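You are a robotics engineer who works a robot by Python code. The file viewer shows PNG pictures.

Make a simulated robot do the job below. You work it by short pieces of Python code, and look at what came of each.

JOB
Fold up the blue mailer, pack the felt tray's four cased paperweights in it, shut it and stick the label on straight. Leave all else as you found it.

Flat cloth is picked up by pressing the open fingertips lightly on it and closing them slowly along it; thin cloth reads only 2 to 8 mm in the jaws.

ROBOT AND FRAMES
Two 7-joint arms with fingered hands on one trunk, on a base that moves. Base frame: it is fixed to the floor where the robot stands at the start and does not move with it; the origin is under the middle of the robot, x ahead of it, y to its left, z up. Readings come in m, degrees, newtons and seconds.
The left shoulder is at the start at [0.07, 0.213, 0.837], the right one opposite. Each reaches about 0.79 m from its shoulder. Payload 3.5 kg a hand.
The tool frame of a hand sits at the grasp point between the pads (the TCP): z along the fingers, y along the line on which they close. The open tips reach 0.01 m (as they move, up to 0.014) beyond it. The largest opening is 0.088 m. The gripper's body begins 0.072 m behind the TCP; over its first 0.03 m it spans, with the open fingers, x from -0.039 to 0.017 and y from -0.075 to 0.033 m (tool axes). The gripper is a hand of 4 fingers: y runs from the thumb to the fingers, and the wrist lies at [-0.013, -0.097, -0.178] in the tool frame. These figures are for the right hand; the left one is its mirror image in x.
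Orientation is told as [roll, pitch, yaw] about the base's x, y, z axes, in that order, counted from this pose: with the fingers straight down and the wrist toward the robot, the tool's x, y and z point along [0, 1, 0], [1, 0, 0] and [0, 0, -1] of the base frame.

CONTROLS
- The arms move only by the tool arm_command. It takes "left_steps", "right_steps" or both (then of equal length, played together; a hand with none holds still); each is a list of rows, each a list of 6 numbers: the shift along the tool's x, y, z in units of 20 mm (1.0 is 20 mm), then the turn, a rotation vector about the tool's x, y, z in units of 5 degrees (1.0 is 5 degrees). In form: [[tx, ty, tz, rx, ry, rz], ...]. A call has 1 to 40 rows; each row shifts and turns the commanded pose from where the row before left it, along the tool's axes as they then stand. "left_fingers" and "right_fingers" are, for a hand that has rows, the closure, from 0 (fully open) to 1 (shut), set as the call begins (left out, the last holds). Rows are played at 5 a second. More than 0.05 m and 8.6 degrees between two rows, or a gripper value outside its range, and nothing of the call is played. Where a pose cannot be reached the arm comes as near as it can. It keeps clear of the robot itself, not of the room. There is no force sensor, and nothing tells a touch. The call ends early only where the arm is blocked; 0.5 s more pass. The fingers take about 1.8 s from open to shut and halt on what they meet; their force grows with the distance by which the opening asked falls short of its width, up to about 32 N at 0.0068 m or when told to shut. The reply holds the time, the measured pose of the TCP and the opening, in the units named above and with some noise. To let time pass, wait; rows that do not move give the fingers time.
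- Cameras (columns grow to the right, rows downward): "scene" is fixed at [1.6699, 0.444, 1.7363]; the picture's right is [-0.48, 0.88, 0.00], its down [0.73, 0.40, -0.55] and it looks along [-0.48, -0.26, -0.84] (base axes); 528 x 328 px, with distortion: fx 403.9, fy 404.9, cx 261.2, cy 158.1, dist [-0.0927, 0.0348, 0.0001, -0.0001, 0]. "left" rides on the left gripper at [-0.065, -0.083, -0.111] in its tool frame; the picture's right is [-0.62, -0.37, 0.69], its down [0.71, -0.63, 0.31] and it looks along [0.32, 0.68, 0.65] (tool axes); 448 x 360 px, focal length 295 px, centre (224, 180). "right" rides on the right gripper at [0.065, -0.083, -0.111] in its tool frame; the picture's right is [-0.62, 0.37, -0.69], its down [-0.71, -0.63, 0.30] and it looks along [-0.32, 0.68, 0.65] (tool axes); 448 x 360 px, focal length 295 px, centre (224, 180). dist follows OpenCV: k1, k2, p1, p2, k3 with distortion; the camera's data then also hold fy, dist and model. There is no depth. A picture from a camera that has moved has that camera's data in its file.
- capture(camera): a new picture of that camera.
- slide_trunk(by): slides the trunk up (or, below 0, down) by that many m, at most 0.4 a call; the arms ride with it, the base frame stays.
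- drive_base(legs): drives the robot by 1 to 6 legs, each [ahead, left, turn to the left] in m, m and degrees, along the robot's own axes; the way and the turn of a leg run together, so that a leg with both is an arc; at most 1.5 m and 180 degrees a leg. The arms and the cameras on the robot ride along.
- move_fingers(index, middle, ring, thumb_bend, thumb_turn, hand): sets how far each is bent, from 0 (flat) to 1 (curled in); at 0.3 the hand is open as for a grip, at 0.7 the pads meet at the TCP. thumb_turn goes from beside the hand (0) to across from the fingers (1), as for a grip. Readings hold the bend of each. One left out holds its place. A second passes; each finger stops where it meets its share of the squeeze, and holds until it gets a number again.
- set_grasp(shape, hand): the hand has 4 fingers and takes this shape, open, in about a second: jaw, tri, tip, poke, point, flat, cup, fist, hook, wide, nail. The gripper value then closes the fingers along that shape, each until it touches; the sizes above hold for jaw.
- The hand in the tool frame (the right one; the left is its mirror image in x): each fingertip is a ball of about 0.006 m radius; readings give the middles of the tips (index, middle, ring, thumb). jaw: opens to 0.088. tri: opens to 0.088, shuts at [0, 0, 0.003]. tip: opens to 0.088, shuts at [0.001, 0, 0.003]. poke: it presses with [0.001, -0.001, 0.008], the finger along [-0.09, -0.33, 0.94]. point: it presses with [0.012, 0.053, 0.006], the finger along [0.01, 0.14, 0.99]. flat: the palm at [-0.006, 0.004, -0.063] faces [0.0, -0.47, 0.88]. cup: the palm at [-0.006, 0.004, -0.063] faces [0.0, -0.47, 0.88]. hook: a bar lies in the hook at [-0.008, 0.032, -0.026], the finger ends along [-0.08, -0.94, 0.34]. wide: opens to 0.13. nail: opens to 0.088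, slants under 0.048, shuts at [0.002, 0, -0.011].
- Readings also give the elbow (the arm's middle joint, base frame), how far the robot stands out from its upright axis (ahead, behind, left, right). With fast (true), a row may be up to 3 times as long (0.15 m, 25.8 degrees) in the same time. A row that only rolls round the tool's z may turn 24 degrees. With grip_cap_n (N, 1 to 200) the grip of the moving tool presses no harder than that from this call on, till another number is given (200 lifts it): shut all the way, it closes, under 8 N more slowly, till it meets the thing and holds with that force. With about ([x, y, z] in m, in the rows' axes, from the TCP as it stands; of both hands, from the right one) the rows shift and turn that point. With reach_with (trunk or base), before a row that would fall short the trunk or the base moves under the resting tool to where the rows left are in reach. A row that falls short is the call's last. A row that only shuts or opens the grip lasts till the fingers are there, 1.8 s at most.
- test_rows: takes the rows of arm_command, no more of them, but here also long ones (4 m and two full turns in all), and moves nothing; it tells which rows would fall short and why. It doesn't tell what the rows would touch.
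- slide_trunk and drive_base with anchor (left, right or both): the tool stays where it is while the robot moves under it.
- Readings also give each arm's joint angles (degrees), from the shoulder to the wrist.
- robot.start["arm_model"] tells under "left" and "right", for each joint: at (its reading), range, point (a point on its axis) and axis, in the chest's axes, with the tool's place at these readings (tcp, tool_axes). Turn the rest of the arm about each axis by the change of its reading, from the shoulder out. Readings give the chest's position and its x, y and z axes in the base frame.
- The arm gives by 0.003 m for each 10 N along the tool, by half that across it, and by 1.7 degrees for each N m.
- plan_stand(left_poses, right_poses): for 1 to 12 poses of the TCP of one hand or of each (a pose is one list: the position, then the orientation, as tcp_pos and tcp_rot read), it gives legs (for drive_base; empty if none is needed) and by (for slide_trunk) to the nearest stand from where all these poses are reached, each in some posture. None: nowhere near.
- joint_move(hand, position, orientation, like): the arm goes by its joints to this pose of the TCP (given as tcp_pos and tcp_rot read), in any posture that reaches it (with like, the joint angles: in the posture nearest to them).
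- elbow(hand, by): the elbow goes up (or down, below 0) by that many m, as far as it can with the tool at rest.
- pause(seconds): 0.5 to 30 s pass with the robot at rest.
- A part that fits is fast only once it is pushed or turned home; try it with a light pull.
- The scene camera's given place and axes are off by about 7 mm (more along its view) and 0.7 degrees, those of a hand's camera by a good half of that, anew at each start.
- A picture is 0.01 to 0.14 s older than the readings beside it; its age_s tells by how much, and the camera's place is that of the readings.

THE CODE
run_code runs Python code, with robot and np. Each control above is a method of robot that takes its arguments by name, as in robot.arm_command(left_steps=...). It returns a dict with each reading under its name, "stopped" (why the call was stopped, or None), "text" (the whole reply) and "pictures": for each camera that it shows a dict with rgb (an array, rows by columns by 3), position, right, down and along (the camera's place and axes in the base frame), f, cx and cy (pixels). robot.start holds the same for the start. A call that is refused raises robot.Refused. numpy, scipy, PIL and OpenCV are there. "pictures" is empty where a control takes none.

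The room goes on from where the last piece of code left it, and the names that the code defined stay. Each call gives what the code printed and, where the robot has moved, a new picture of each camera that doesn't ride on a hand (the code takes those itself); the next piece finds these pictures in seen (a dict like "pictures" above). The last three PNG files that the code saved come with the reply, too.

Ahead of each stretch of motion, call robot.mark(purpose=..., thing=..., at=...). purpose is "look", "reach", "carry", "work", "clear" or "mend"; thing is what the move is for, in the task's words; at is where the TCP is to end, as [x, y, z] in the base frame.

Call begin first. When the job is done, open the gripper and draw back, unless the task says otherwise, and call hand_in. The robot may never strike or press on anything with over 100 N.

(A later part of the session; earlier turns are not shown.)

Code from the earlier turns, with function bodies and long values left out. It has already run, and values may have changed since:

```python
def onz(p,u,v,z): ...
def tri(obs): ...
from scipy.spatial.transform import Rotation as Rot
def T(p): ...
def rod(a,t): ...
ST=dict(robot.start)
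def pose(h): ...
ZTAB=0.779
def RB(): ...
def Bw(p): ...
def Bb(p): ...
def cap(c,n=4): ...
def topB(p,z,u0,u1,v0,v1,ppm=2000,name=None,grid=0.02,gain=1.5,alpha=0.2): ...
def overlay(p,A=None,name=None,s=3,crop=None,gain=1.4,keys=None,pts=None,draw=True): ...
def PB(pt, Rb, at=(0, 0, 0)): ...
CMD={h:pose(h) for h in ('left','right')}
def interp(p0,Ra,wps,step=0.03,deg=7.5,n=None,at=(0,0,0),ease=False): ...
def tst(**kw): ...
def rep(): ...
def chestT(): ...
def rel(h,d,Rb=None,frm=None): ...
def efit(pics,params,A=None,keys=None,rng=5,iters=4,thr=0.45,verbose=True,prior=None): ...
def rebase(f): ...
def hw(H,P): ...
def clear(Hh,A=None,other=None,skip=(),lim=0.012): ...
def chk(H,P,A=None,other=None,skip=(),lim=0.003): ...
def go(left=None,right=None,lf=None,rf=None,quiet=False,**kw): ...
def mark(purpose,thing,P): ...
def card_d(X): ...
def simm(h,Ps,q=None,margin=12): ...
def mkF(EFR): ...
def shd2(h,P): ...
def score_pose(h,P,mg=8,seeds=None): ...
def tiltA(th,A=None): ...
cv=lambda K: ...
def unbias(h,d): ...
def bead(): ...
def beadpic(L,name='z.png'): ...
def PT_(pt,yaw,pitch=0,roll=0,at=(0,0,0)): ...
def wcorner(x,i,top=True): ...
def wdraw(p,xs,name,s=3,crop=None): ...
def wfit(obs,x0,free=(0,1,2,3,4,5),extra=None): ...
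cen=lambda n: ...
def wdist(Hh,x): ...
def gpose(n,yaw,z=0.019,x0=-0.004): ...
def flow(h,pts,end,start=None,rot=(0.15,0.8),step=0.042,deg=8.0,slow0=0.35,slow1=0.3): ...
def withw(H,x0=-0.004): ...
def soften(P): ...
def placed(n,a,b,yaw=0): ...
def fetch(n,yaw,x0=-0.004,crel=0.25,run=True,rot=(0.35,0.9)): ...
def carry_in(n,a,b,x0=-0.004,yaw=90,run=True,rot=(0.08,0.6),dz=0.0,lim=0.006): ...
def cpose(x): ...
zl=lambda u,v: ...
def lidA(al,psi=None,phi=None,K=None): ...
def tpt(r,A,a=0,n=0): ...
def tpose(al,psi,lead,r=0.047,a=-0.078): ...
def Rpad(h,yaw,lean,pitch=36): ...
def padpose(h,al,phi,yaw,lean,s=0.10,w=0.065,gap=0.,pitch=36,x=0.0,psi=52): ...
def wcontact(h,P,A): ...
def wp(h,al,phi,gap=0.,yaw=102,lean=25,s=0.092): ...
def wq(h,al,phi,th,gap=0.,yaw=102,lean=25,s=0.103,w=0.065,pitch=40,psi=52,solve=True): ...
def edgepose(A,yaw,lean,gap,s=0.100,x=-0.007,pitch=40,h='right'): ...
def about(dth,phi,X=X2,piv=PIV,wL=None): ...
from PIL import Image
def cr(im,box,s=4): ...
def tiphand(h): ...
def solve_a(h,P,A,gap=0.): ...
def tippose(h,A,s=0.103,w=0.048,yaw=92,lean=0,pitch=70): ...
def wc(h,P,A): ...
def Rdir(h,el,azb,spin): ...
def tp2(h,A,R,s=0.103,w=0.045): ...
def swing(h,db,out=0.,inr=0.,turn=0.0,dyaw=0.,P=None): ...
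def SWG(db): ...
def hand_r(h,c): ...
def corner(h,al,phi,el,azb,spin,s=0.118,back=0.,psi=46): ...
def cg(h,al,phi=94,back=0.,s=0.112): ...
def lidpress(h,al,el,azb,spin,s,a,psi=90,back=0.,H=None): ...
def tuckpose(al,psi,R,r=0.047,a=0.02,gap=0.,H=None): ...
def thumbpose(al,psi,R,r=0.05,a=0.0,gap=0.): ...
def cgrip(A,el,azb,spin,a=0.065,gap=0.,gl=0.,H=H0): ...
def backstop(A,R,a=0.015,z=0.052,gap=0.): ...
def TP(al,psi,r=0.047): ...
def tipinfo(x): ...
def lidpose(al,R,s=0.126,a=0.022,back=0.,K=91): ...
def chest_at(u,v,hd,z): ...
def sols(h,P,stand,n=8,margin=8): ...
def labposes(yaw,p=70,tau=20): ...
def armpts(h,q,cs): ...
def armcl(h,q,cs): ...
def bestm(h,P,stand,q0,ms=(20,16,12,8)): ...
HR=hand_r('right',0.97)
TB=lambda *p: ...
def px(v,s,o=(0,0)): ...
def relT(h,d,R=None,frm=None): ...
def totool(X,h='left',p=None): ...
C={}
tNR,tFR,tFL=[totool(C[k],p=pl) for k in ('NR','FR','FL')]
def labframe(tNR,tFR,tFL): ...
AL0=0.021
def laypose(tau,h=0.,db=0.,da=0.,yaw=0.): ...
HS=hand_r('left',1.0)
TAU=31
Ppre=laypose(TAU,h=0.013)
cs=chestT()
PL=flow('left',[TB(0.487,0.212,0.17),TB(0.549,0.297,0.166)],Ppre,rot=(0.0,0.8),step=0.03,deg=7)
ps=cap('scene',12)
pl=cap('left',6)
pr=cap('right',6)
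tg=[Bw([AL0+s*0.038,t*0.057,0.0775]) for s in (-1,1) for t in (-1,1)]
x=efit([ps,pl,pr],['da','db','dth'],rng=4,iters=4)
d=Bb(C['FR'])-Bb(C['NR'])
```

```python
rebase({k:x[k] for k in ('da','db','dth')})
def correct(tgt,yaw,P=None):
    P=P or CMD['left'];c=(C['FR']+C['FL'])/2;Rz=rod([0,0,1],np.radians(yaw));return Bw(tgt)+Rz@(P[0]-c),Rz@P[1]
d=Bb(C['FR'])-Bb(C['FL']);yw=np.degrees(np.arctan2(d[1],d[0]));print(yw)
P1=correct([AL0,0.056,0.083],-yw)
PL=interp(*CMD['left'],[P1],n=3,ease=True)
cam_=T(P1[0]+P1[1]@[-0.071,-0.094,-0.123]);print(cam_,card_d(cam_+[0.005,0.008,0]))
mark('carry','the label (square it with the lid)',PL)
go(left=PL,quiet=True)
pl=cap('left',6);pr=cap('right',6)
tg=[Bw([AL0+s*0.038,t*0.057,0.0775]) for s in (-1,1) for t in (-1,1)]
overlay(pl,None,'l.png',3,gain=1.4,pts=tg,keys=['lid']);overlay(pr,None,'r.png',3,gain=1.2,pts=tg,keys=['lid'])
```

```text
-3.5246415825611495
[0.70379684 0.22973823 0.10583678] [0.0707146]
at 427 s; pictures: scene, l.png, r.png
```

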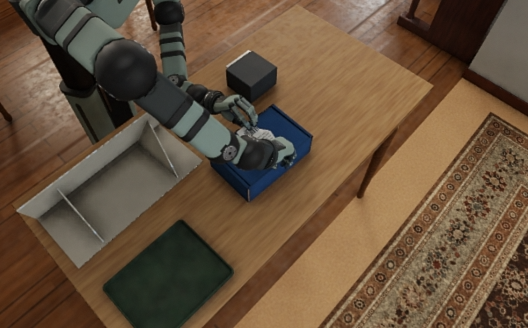

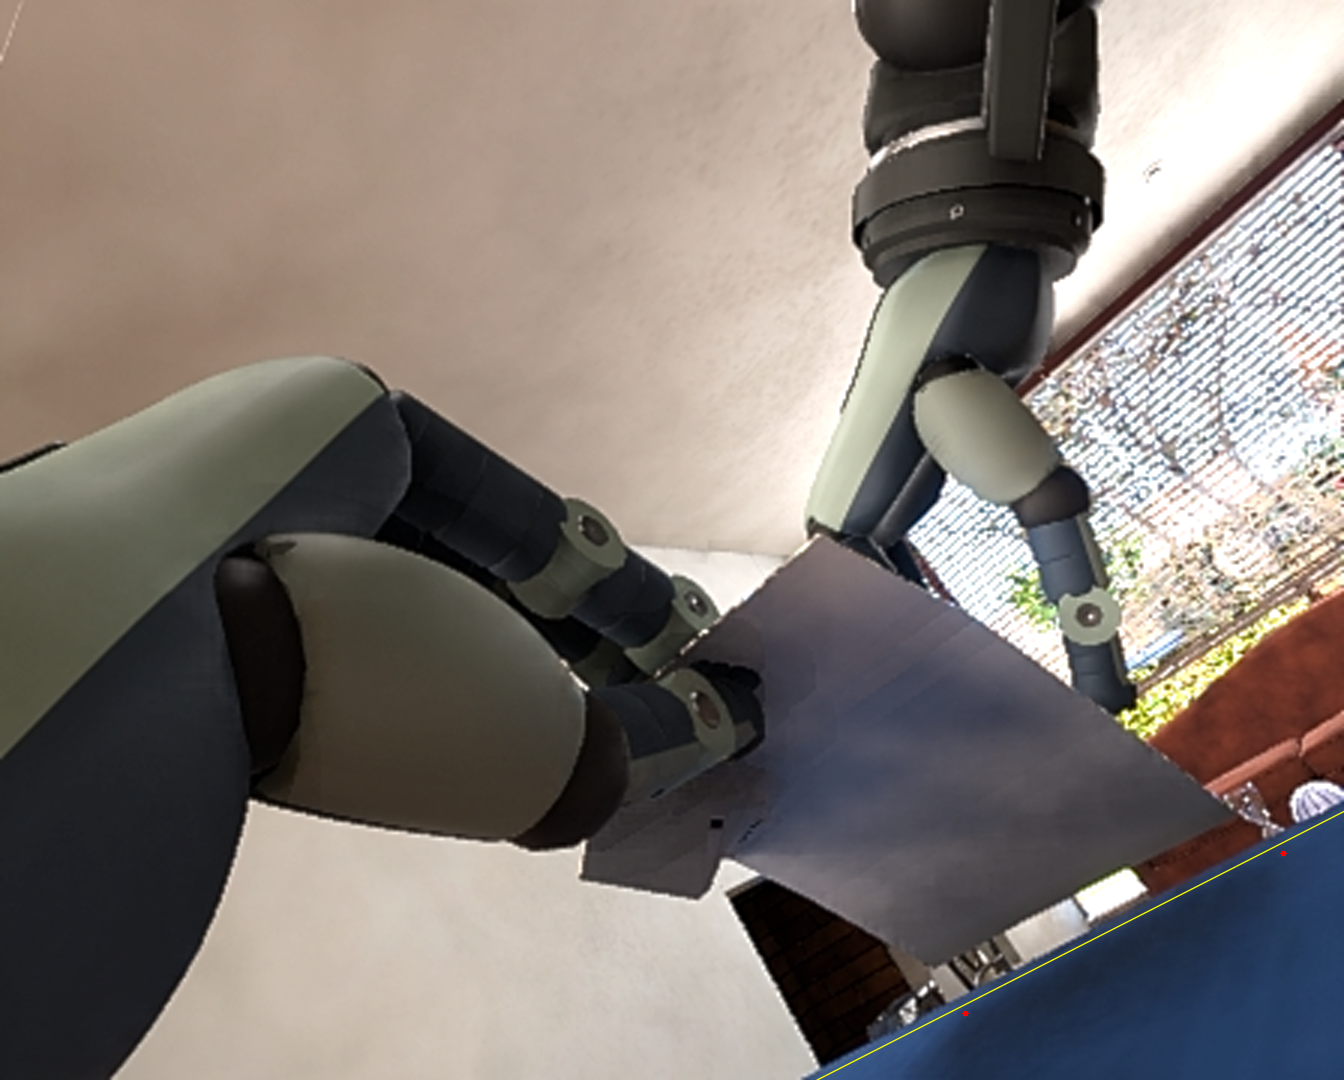

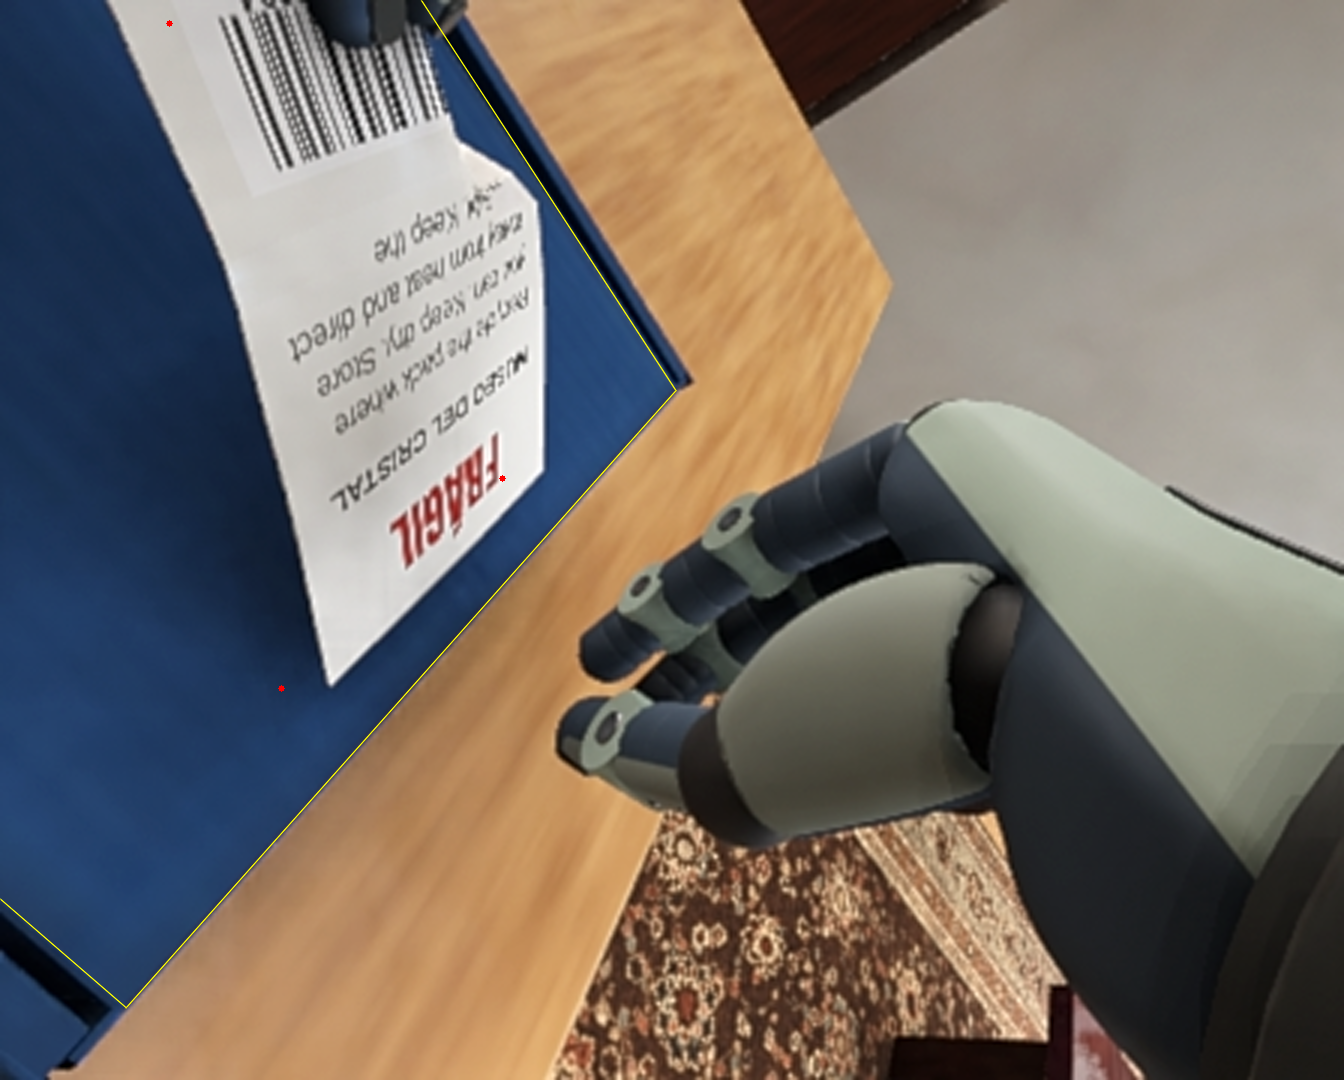

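```python
def meas(FRl,FRr,FLl,FLr):
    for nm,obs in [('FR',[(pl,*px(FRl,3)),(pr,*px(FRr,3))]),('FL',[(pl,*px(FLl,3)),(pr,*px(FLr,3))])]:
        X,e=tri(obs);C[nm]=X;print(nm,Bb(X).round(4),e,'tool',totool(X,p=pl).round(4))
    d=Bb(C['FR'])-Bb(C['FL']);yw=np.degrees(np.arctan2(d[1],d[0]));print('len',np.linalg.norm(d).round(4),'far edge yaw',yw.round(2),'centre',Bb((C['FR']+C['FL'])/2).round(4));return yw
yw=meas((1238,817),(329,688),(929,967),(545,470))
for q in [(127,1007),(130,1012),(400,700),(680,393)]: print(Bb(onz(pr,*px(q,3),ZTAB+0.0775)).round(4))
rep();print(np.array(ST['left_fingertips']))
r1=robot.capture(camera='right');print(r1['text'][:80]);
pr_b=cap('right',4);print(np.abs(pr_b['rgb'].astype(float)-pr['rgb']).mean())
overlay(pr_b,None,'r.png',5,(0,90,260,360),gain=1.2,pts=tg,keys=['lid','K','sR','sL'])
```

```text
FR [0.0563 0.0611 0.0854] [0.0004, 0.0004] tool [-0.0368 -0.0404  0.0969]
FL [-0.0201  0.0602  0.0882] [0.0006, 0.0006] tool [ 0.0384 -0.0276  0.1017]
len 0.0765 far edge yaw 0.7 centre [0.0181 0.0606 0.0868]
[0.1071 0.0748 0.0775]
[0.1073 0.0756 0.0775]
[0.0428 0.0748 0.0775]
[-0.1063  0.0765  0.0775]
left tcp [ 0.0228 -0.0227  0.1487] err mm [ 0.6 -1.8  1. ] deg [ 0.2 -0.2 -0.1] gap 0.0 bend [0.7, 0.7, 0.72, 0.71, 1.0] 
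   tips [[28.4, -17.1, 149.7], [12.6, -18.4, 152.3], [0.8, -26.8, 145.5], [23.4, -22.1, 142.8]] q [8.4, -6.4, 111.2, 64.6, -52.4, -25.7, -156.3] elbow [-0.06 -0.46  0.21]
right tcp [0.0351 0.0913 0.1221] err mm [ 0.8 -0.5 -0.9] deg [-0.2 -0.   0. ] gap 0.0025 bend [0.68, 0.69, 0.69, 0.68, 1.0] 
   tips [[27.8, 85.8, 117.5], [26.8, 99.9, 120.2], [25.8, 114.2, 123.9], [42.5, 92.5, 119.7]] q [103.8, 32.4, 17.0, 82.7, -17.6, -17.2, -87.8] elbow [ 0.28 -0.02  0.53]
t 427.1 chest z 1.273
[[-0.0063  0.0018  0.0045]
 [ 0.0092  0.006   0.0038]
 [ 0.0226 -0.0012 -0.0011]
 [ 0.     -0.0055  0.0023]]
taken
1.6900772982804233
at 427 s; pictures: r.png
```

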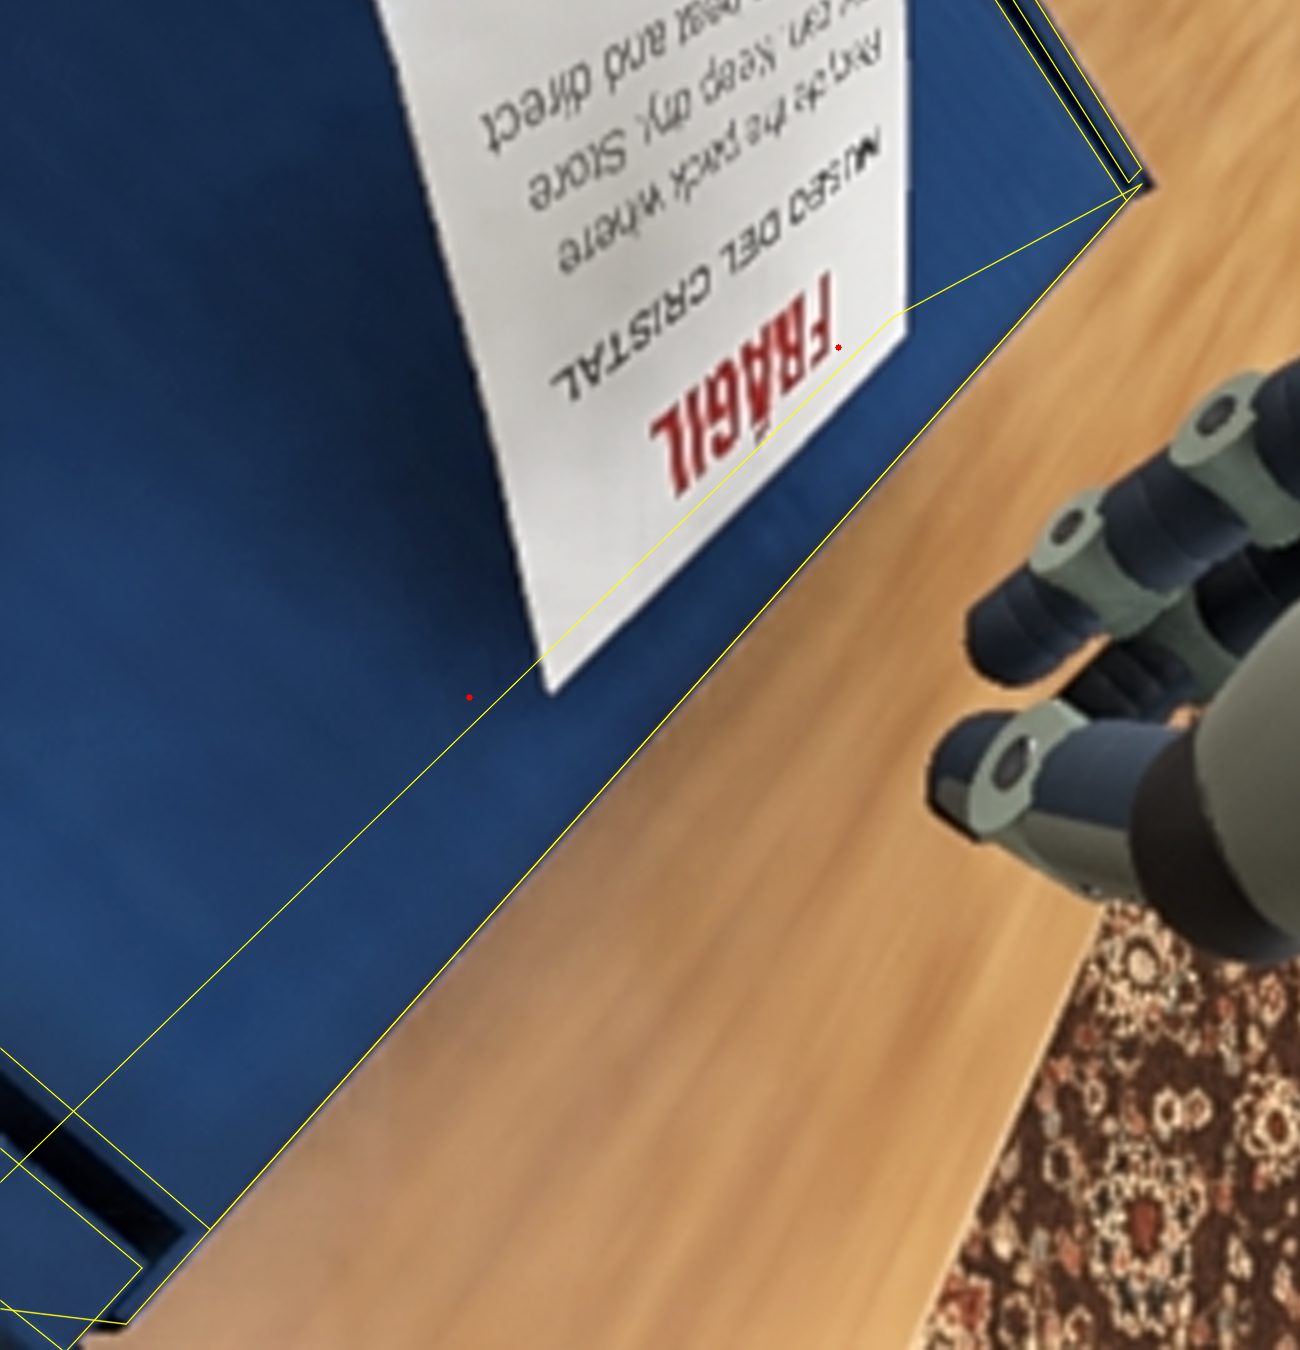

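```python
def align(tgt,frac=1.0,P=None):
    P=P or CMD['left'];c=(C['FR']+C['FL'])/2;d=C['FR']-C['FL'];d/=np.linalg.norm(d);ax=np.cross(d,RB()[:,0]);Rr=Rot.from_rotvec(ax*frac).as_matrix()
    print('turn',np.degrees(ax@RB()).round(2));return Bw(tgt)+Rr@(P[0]-c),Rr@P[1]
Pa=align([AL0,0.0572,0.081],0.8);Pt=rel('left',[0,-0.0002,-0.0045],frm=Pa);Pt2=rel('left',[0,-0.002,-0.003],frm=Pt)
PL=[interp(*CMD['left'],[Pa],n=2)[0],Pa,Pt,Pt2]
mark('carry','the label (set its far edge on the lid)',PL)
go(left=PL,quiet=True)
pl=cap('left',6);pr=cap('right',6)
overlay(pl,None,'l.png',3,gain=1.4,pts=tg,keys=['lid']);overlay(pr,None,'r.png',3,gain=1.2,pts=tg,keys=['lid'])
print(np.array(ST['left_fingertips']),Bb(pose('left')[0]))
```

```text
turn [-0.   -2.12 -0.7 ]
[[-0.0064  0.0022  0.0034]
 [ 0.0102  0.0052  0.0029]
 [ 0.0226 -0.0012 -0.0011]
 [ 0.     -0.0055  0.0023]] [ 0.02184432 -0.02781088  0.1372    ]
at 428 s; pictures: scene, l.png, r.png
```

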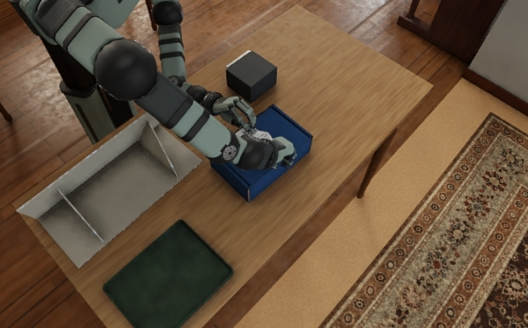

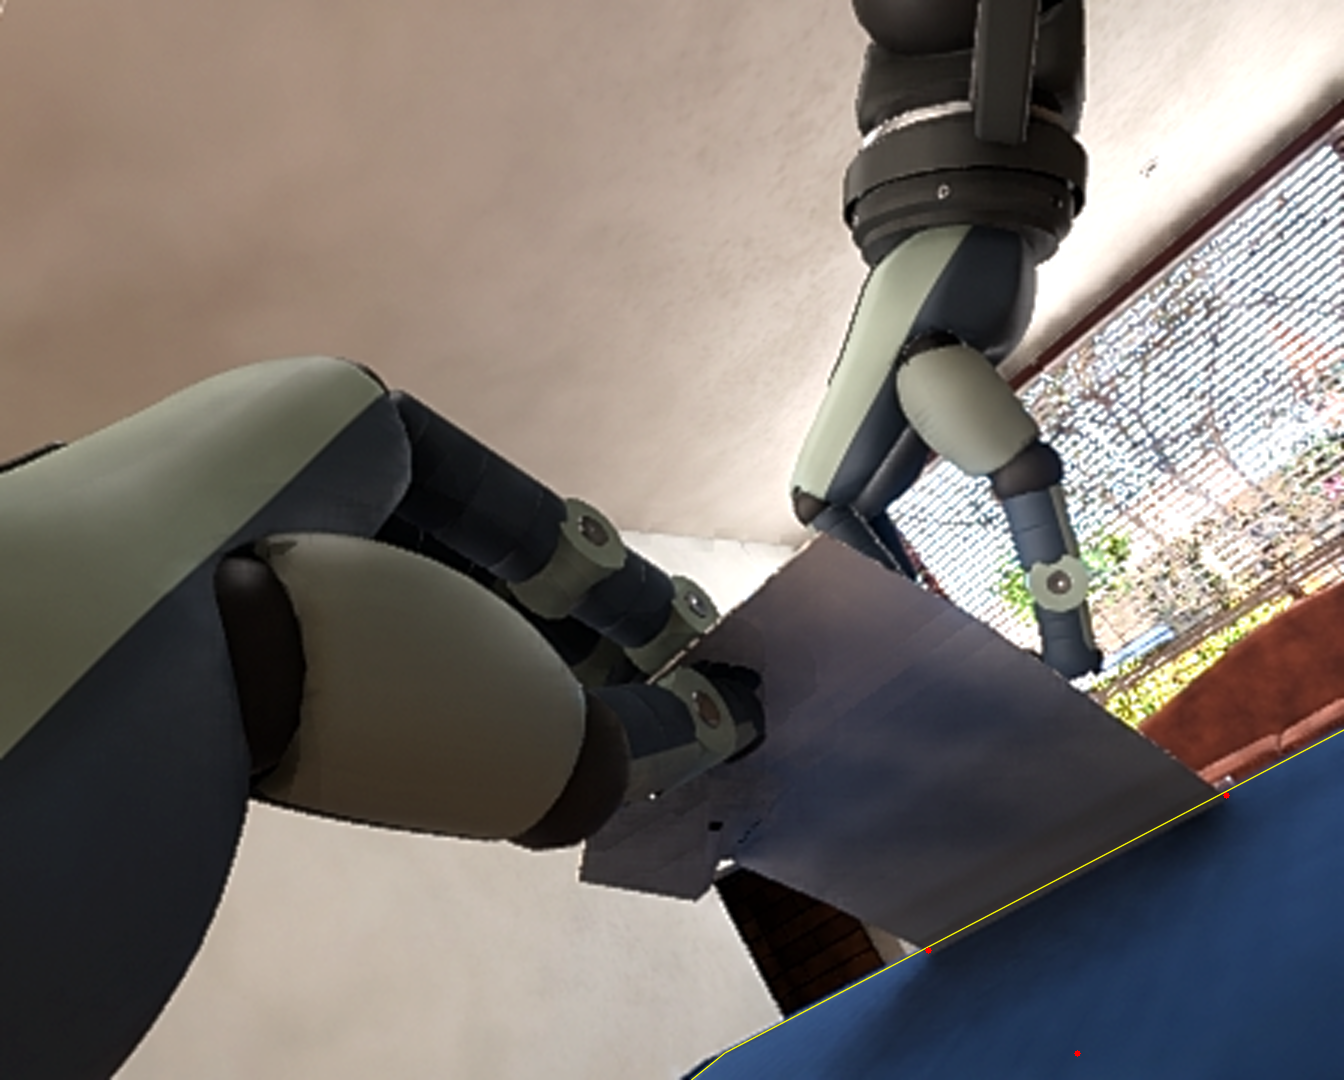

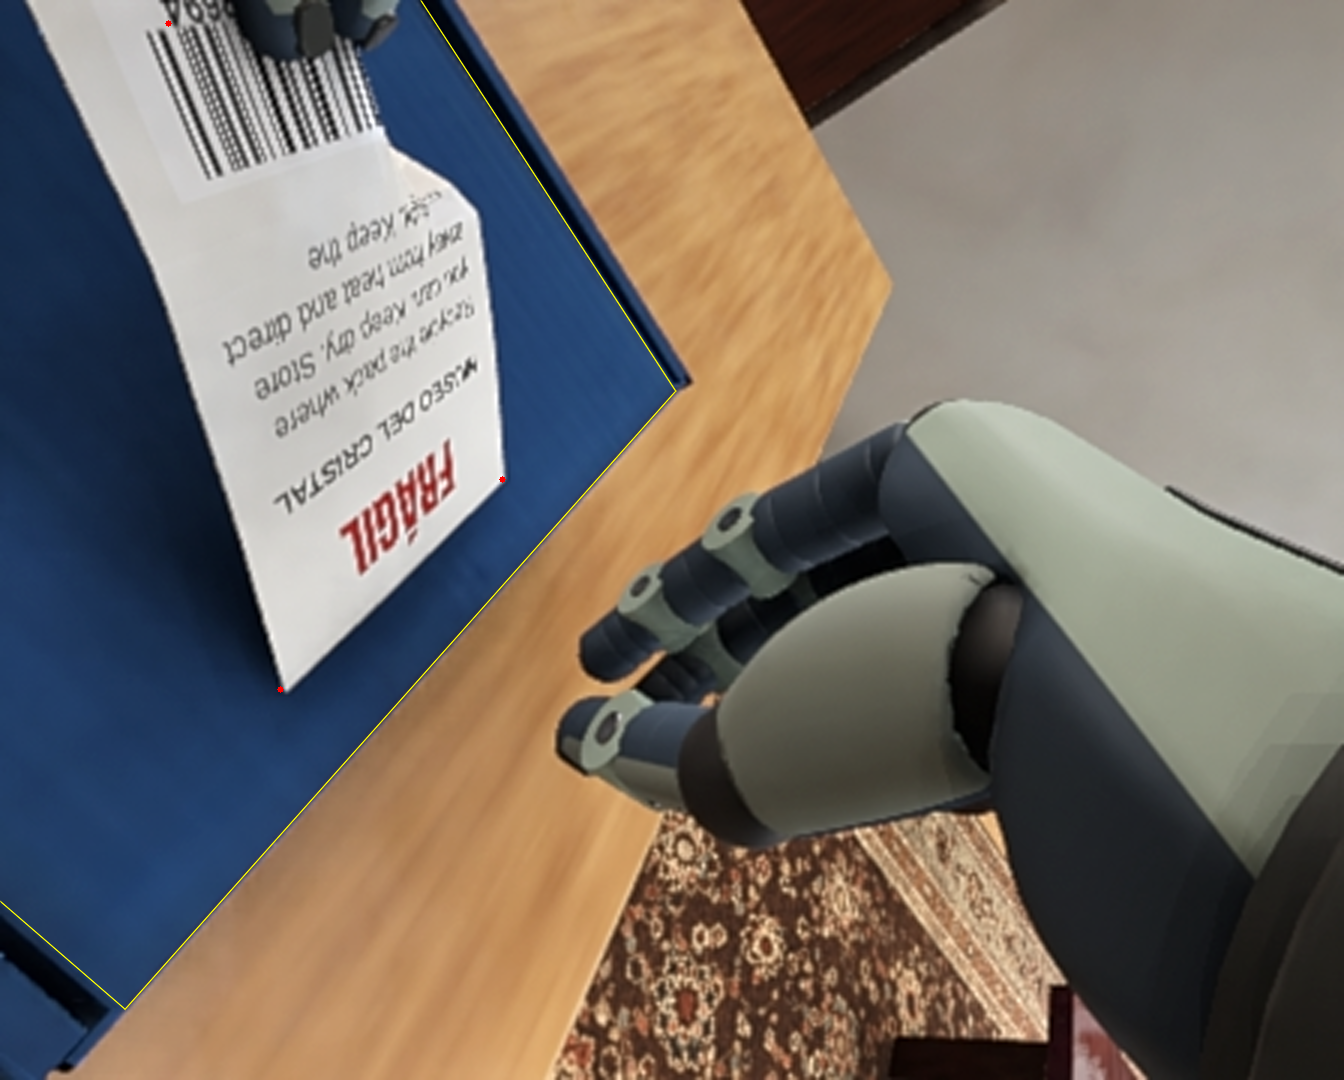

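```python
for q in [(284,693),(505,479)]: print(Bb(onz(pr,*px(q,3),ZTAB+0.0778)).round(4))
L0=CMD['left'];p0=Bb(pose('left')[0]);far=np.array([0.021,0.0575,0.0778]);ch=np.linalg.norm((p0-far)[1:]);h0=(p0-far)[2]
def arc(h,dp,slack=0.):
    return L0[0]+RB()@np.array([0,-np.sqrt((ch-slack)**2-h*h)+np.sqrt(ch**2-h0**2),h-h0]),rod(RB()[:,0],-np.radians(dp))@L0[1]
PL=[arc(h,dp) for h,dp in [(0.057,0.5),(0.053,1.5),(0.048,3),(0.044,4),(0.042,4.5)]]
FTR=np.array(ST['right_fingertips']);print(FTR)
RP2=Rdir('right',60,-3,-7)
print((FTR@RP2.T*1e3).round(1))
Pp=PB([0.016,0.047,0.0775+0.0062+0.012],RP2,FTR[0])
PR=flow('right',[Bb(CMD['right'][0])+[-0.004,-0.02,-0.006]],Pp,rot=(0,0.9),step=0.02)
print(len(PR),clear(hw(HR,Pp),other=hw(HS,PL[-1]),lim=0.04),chk(HS,PL,lim=0.015))
print(Bb(PL[-1][0]),(RB().T@PL[-1][1])[:,2])
```

```text
[0.0592 0.0578 0.0778]
[-0.0175  0.0573  0.0778]
[[ 0.0052  0.0075  0.0048]
 [-0.0091  0.0074  0.003 ]
 [-0.0237  0.0073  0.0002]
 [-0.0004 -0.0076  0.0019]]
[[-7.4 -4.9 -5.3]
 [-7.9  9.  -1.6]
 [-8.5 23.1  3.1]
 [ 7.5  1.1 -2. ]]
6 {'index-K': 27.6, 'middle-K': 19.3, 'ring-K': 21.6, 'thumb-K': 23.6, 'index-lid': 14.1, 'middle-lid': 14.7, 'ring-lid': 20.3, 'thumb-lid': 14.0} {'cam-card': (-13.5, 0)}
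[ 0.02250603 -0.03631072  0.11711948] [-0.0703711   0.92077124 -0.38370331]
at 428 s; pictures: none, as the robot has not moved
```

```python
RP2=Rdir('right',60,3,5);print((FTR@RP2.T*1e3).round(1))
Pp=PB([0.014,0.046,0.0775+0.0062+0.013],RP2,FTR[0])
PR=flow('right',[Bb(CMD['right'][0])+[-0.005,-0.022,-0.006]],Pp,rot=(0,0.9),step=0.02)
print([round(float(card_d(T(P[0]+P[1]@[-0.071,-0.094,-0.123])+[0.005,0.008,0])[0]),3) for P in PL])
mark('carry','the label (lay it down, other hand comes to press it)',PL)
go(left=PL,right=PR)
pl=cap('left',6);pr=cap('right',6)
overlay(pl,None,'l.png',3,gain=1.6,pts=tg,keys=['lid']);overlay(pr,None,'r.png',3,gain=1.2,pts=tg,keys=['lid'])
```

```text
[[-7.7 -4.9 -4.8]
 [-7.2  9.4 -2.6]
 [-6.7 23.9  0.7]
 [ 7.6  0.3 -2.1]]
[0.069, 0.067, 0.064, 0.063, 0.062]
left tcp [ 0.0219 -0.0385  0.1189] err mm [-0.6 -2.2  1.8] deg [-0.2  0.  -0. ] gap 0.0 bend [0.7, 0.7, 0.72, 0.71, 1.0] 
   tips [[27.6, -33.8, 120.4], [10.8, -35.2, 121.3], [-0.1, -42.8, 115.5], [22.6, -38.4, 113.0]] q [6.5, -4.6, 110.2, 65.3, -52.2, -22.6, -155.3] elbow [-0.06 -0.47  0.2 ]
right tcp [0.0221 0.0499 0.1008] err mm [ 0.3 -0.9 -0.7] deg [0.1 0.  0.1] gap 0.0025 bend [0.68, 0.69, 0.69, 0.68, 1.0] 
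   tips [[14.3, 45.1, 96.0], [14.8, 59.3, 98.3], [15.3, 73.8, 101.5], [29.6, 50.2, 98.7]] q [103.2, 29.9, 18.3, 90.9, -13.6, -5.1, -82.4] elbow [ 0.26 -0.02  0.53]
t 430.4 chest z 1.273
at 430 s; pictures: scene, l.png, r.png
```

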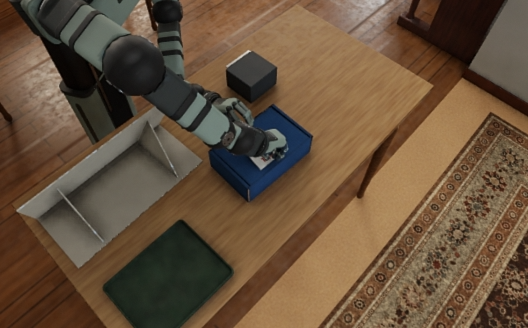

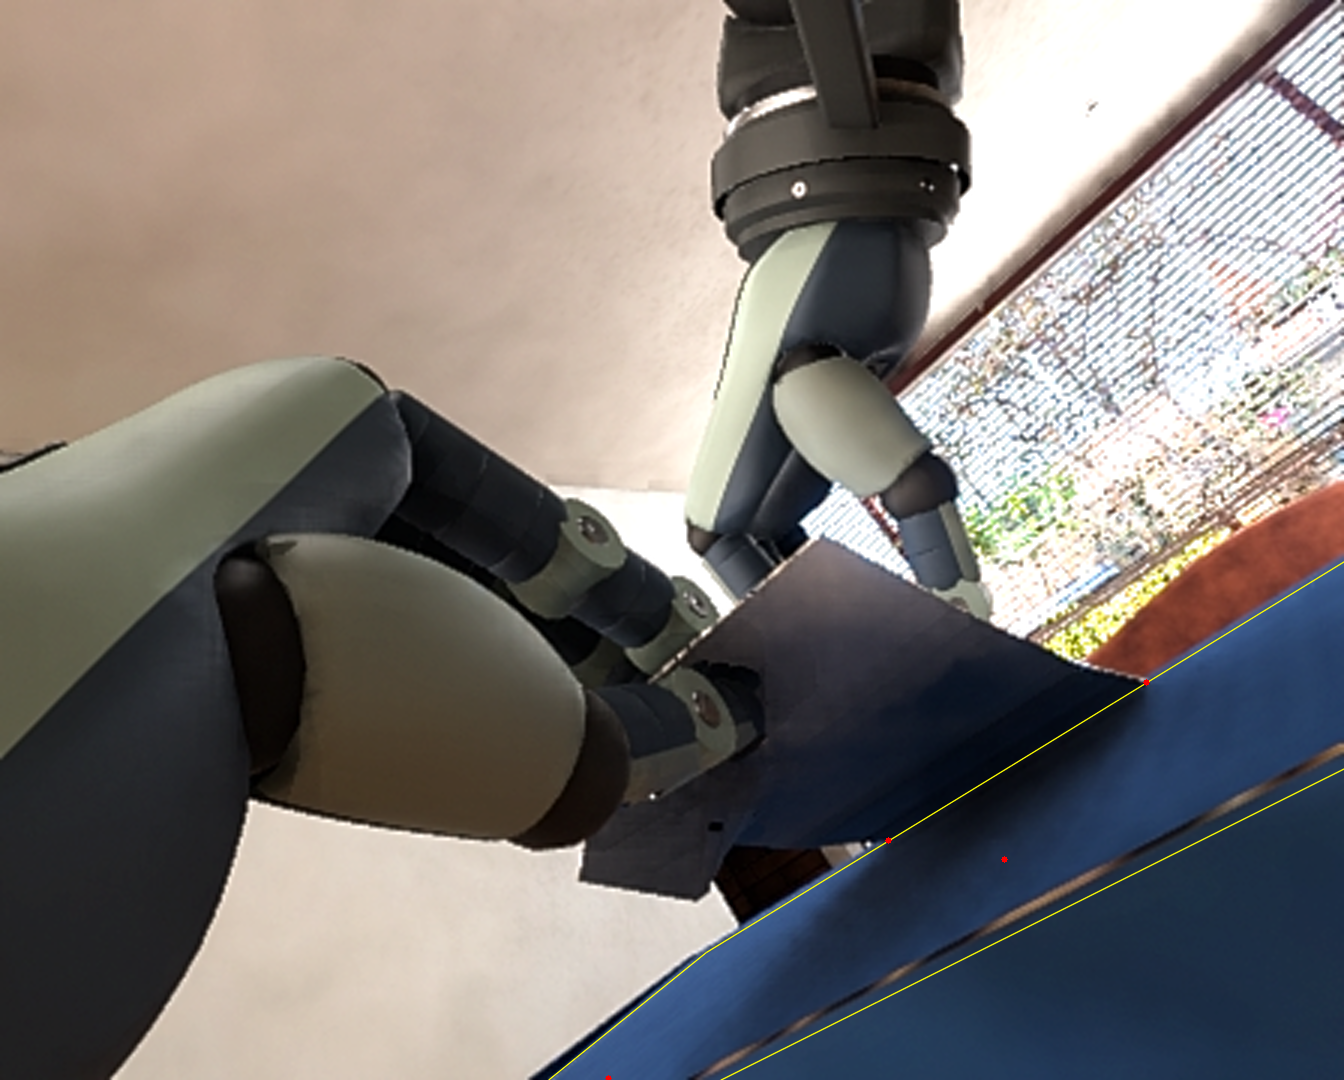

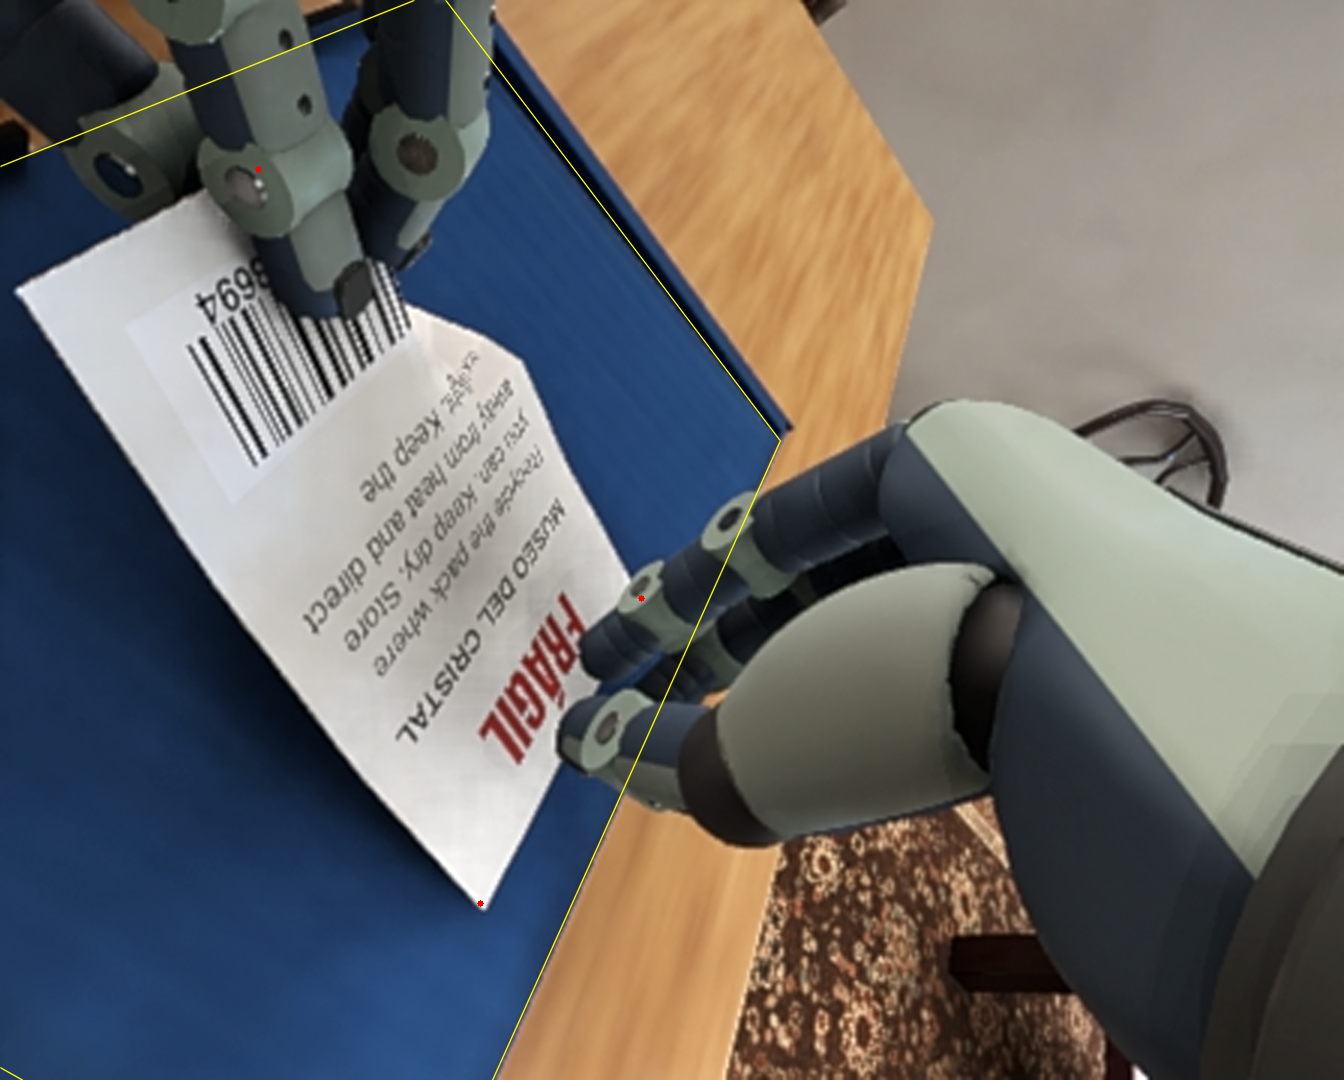

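```python
PR=interp(*CMD['right'],[rel('right',[0,0,-0.015])],n=3,ease=True)
mark('work','the label (press its far edge on)',PR)
go(right=PR)
pl=cap('left',6);pr=cap('right',6)
overlay(pl,None,'l.png',3,gain=1.6,pts=tg,keys=['lid']);overlay(pr,None,'r.png',3,gain=1.2,pts=tg,keys=['lid'])
```

```text
left tcp [ 0.0221 -0.0385  0.1188] err mm [-0.4 -2.2  1.7] deg [-0.2  0.1  0.1] gap 0.0 bend [0.7, 0.7, 0.72, 0.71, 1.0] 
   tips [[27.8, -33.8, 120.3], [11.0, -35.2, 121.2], [0.1, -42.9, 115.4], [22.8, -38.5, 112.9]] q [6.5, -4.7, 110.3, 65.0, -52.1, -22.6, -155.2] elbow [-0.06 -0.47  0.2 ]
right tcp [0.0204 0.0496 0.089 ] err mm [-1.4 -1.3  2.5] deg [ 0.1  0.2 -0. ] gap 0.0028 bend [0.69, 0.69, 0.69, 0.68, 1.0] 
   tips [[13.4, 44.9, 85.5], [13.1, 59.0, 86.5], [13.7, 73.5, 89.7], [27.9, 49.9, 86.9]] q [100.7, 29.2, 18.7, 88.8, -14.6, -4.9, -82.5] elbow [ 0.26 -0.02  0.51]
t 431.3 chest z 1.2731
at 431 s; pictures: scene, l.png, r.png
```

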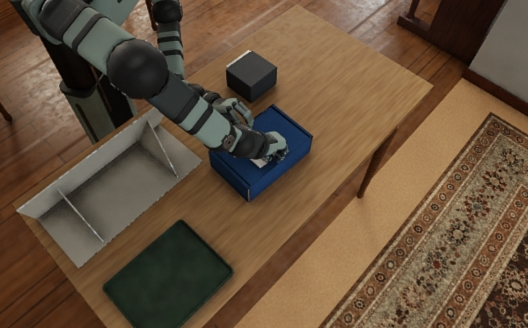

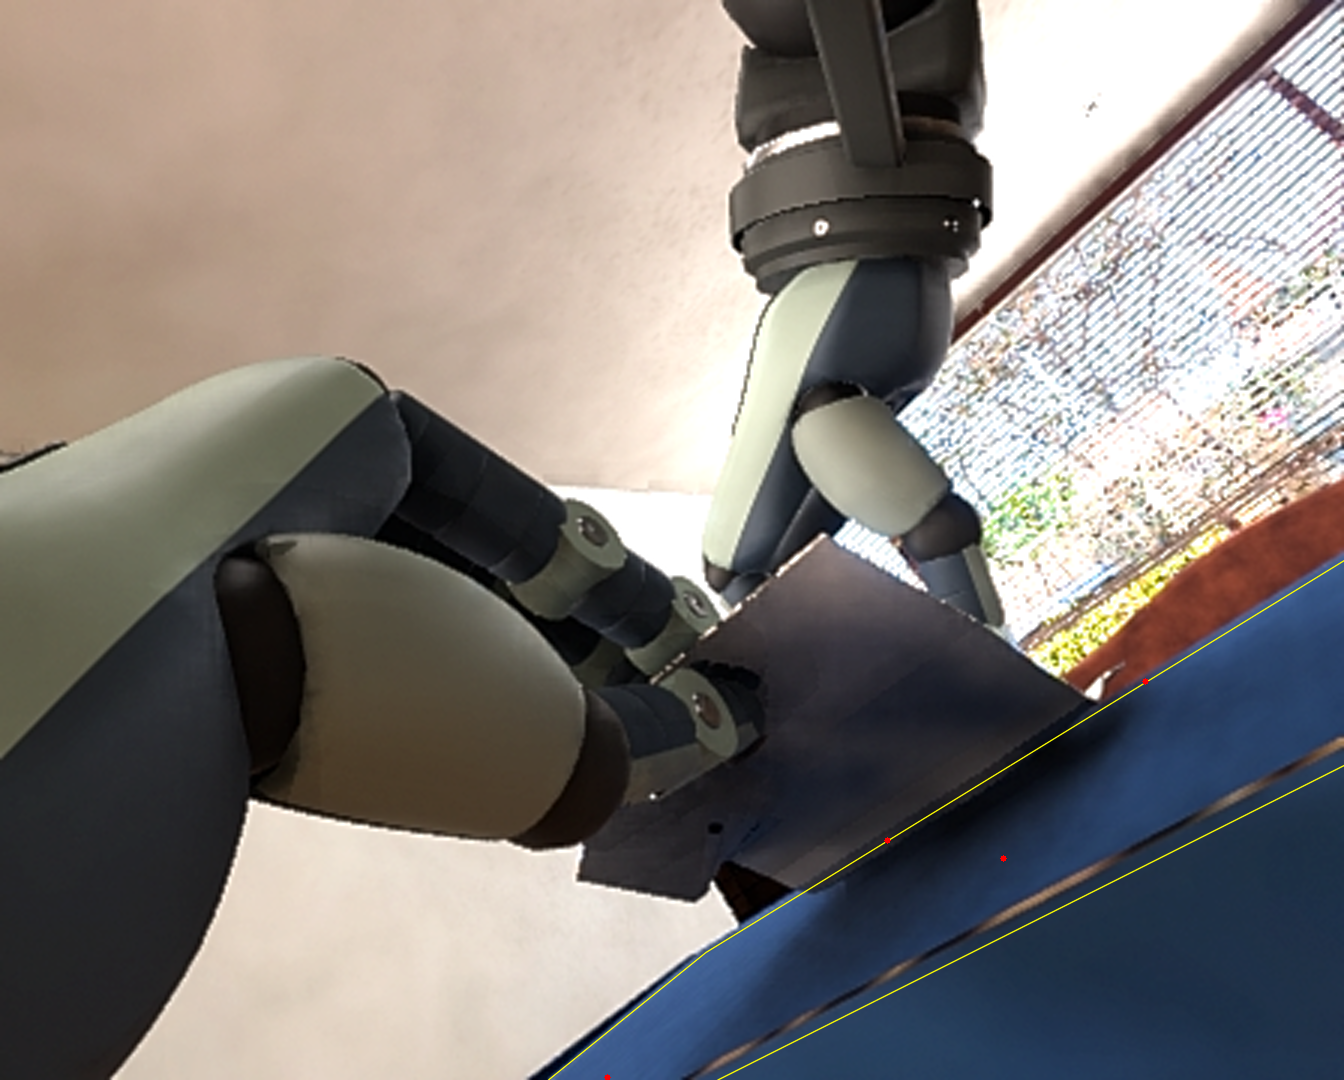

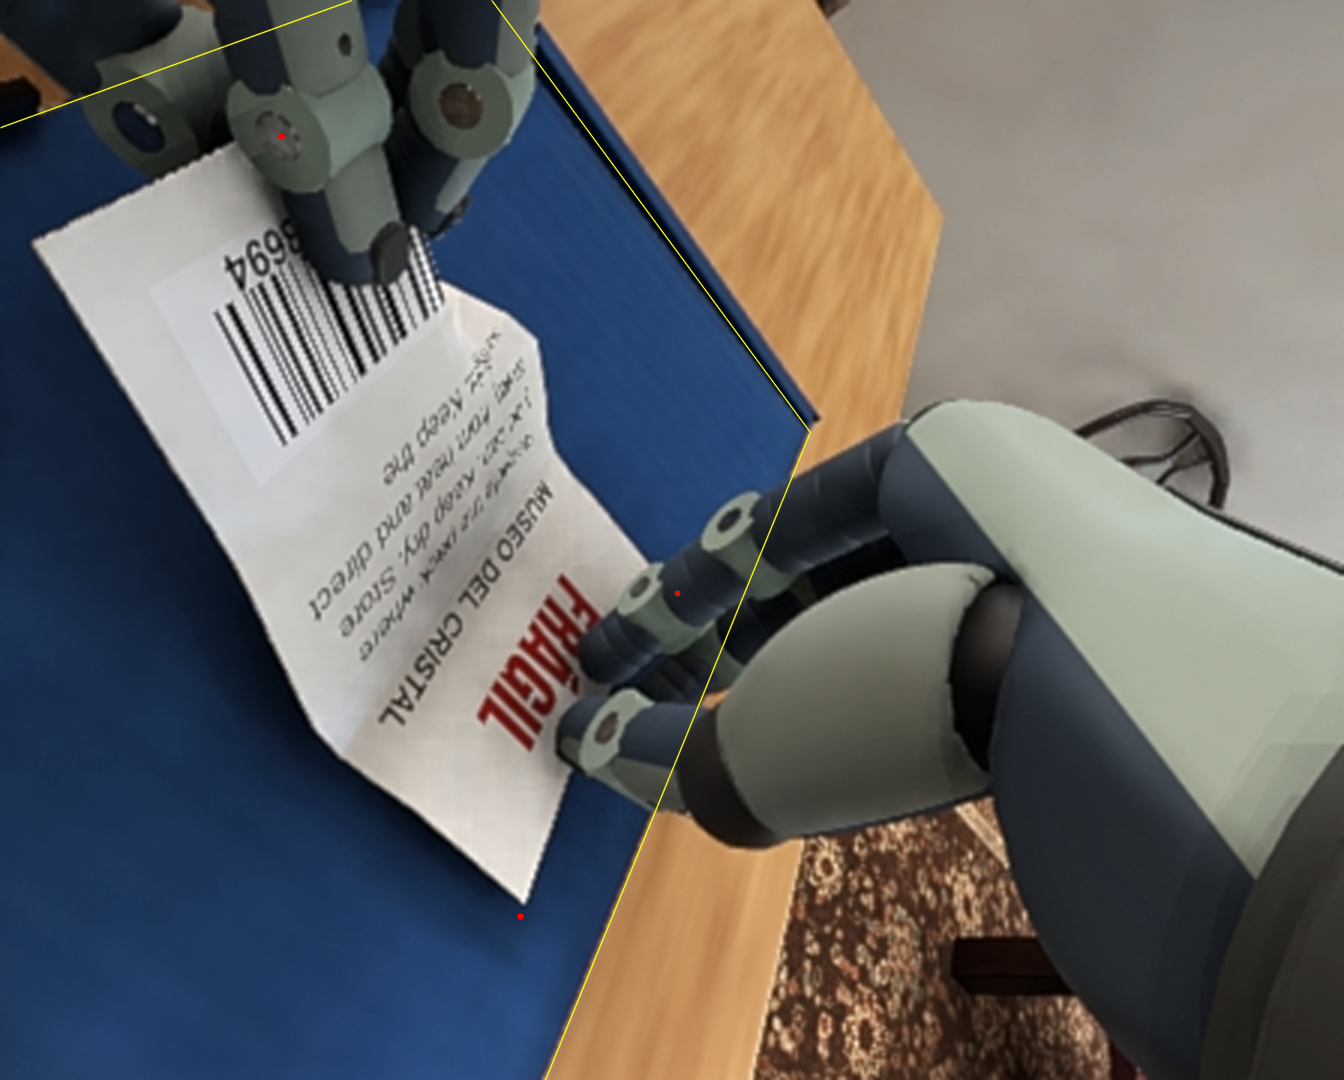

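```python
im=topB(pr,0.078,-0.06,0.12,-0.09,0.09,ppm=6000,grid=0.019,gain=1.2);Image.fromarray(im).save('a.png')
X,e=tri([(pl,*px((1126,663),3)),(pr,*px((525,905),3))]);print(Bb(X).round(4),e)
overlay(pl,None,'l.png',7,(180,170,400,320),gain=2.6,draw=False,pts=tg)
```

```text
[0.0593 0.0533 0.083 ] [0.0002, 0.0002]
at 431 s; pictures: a.png, l.png
```

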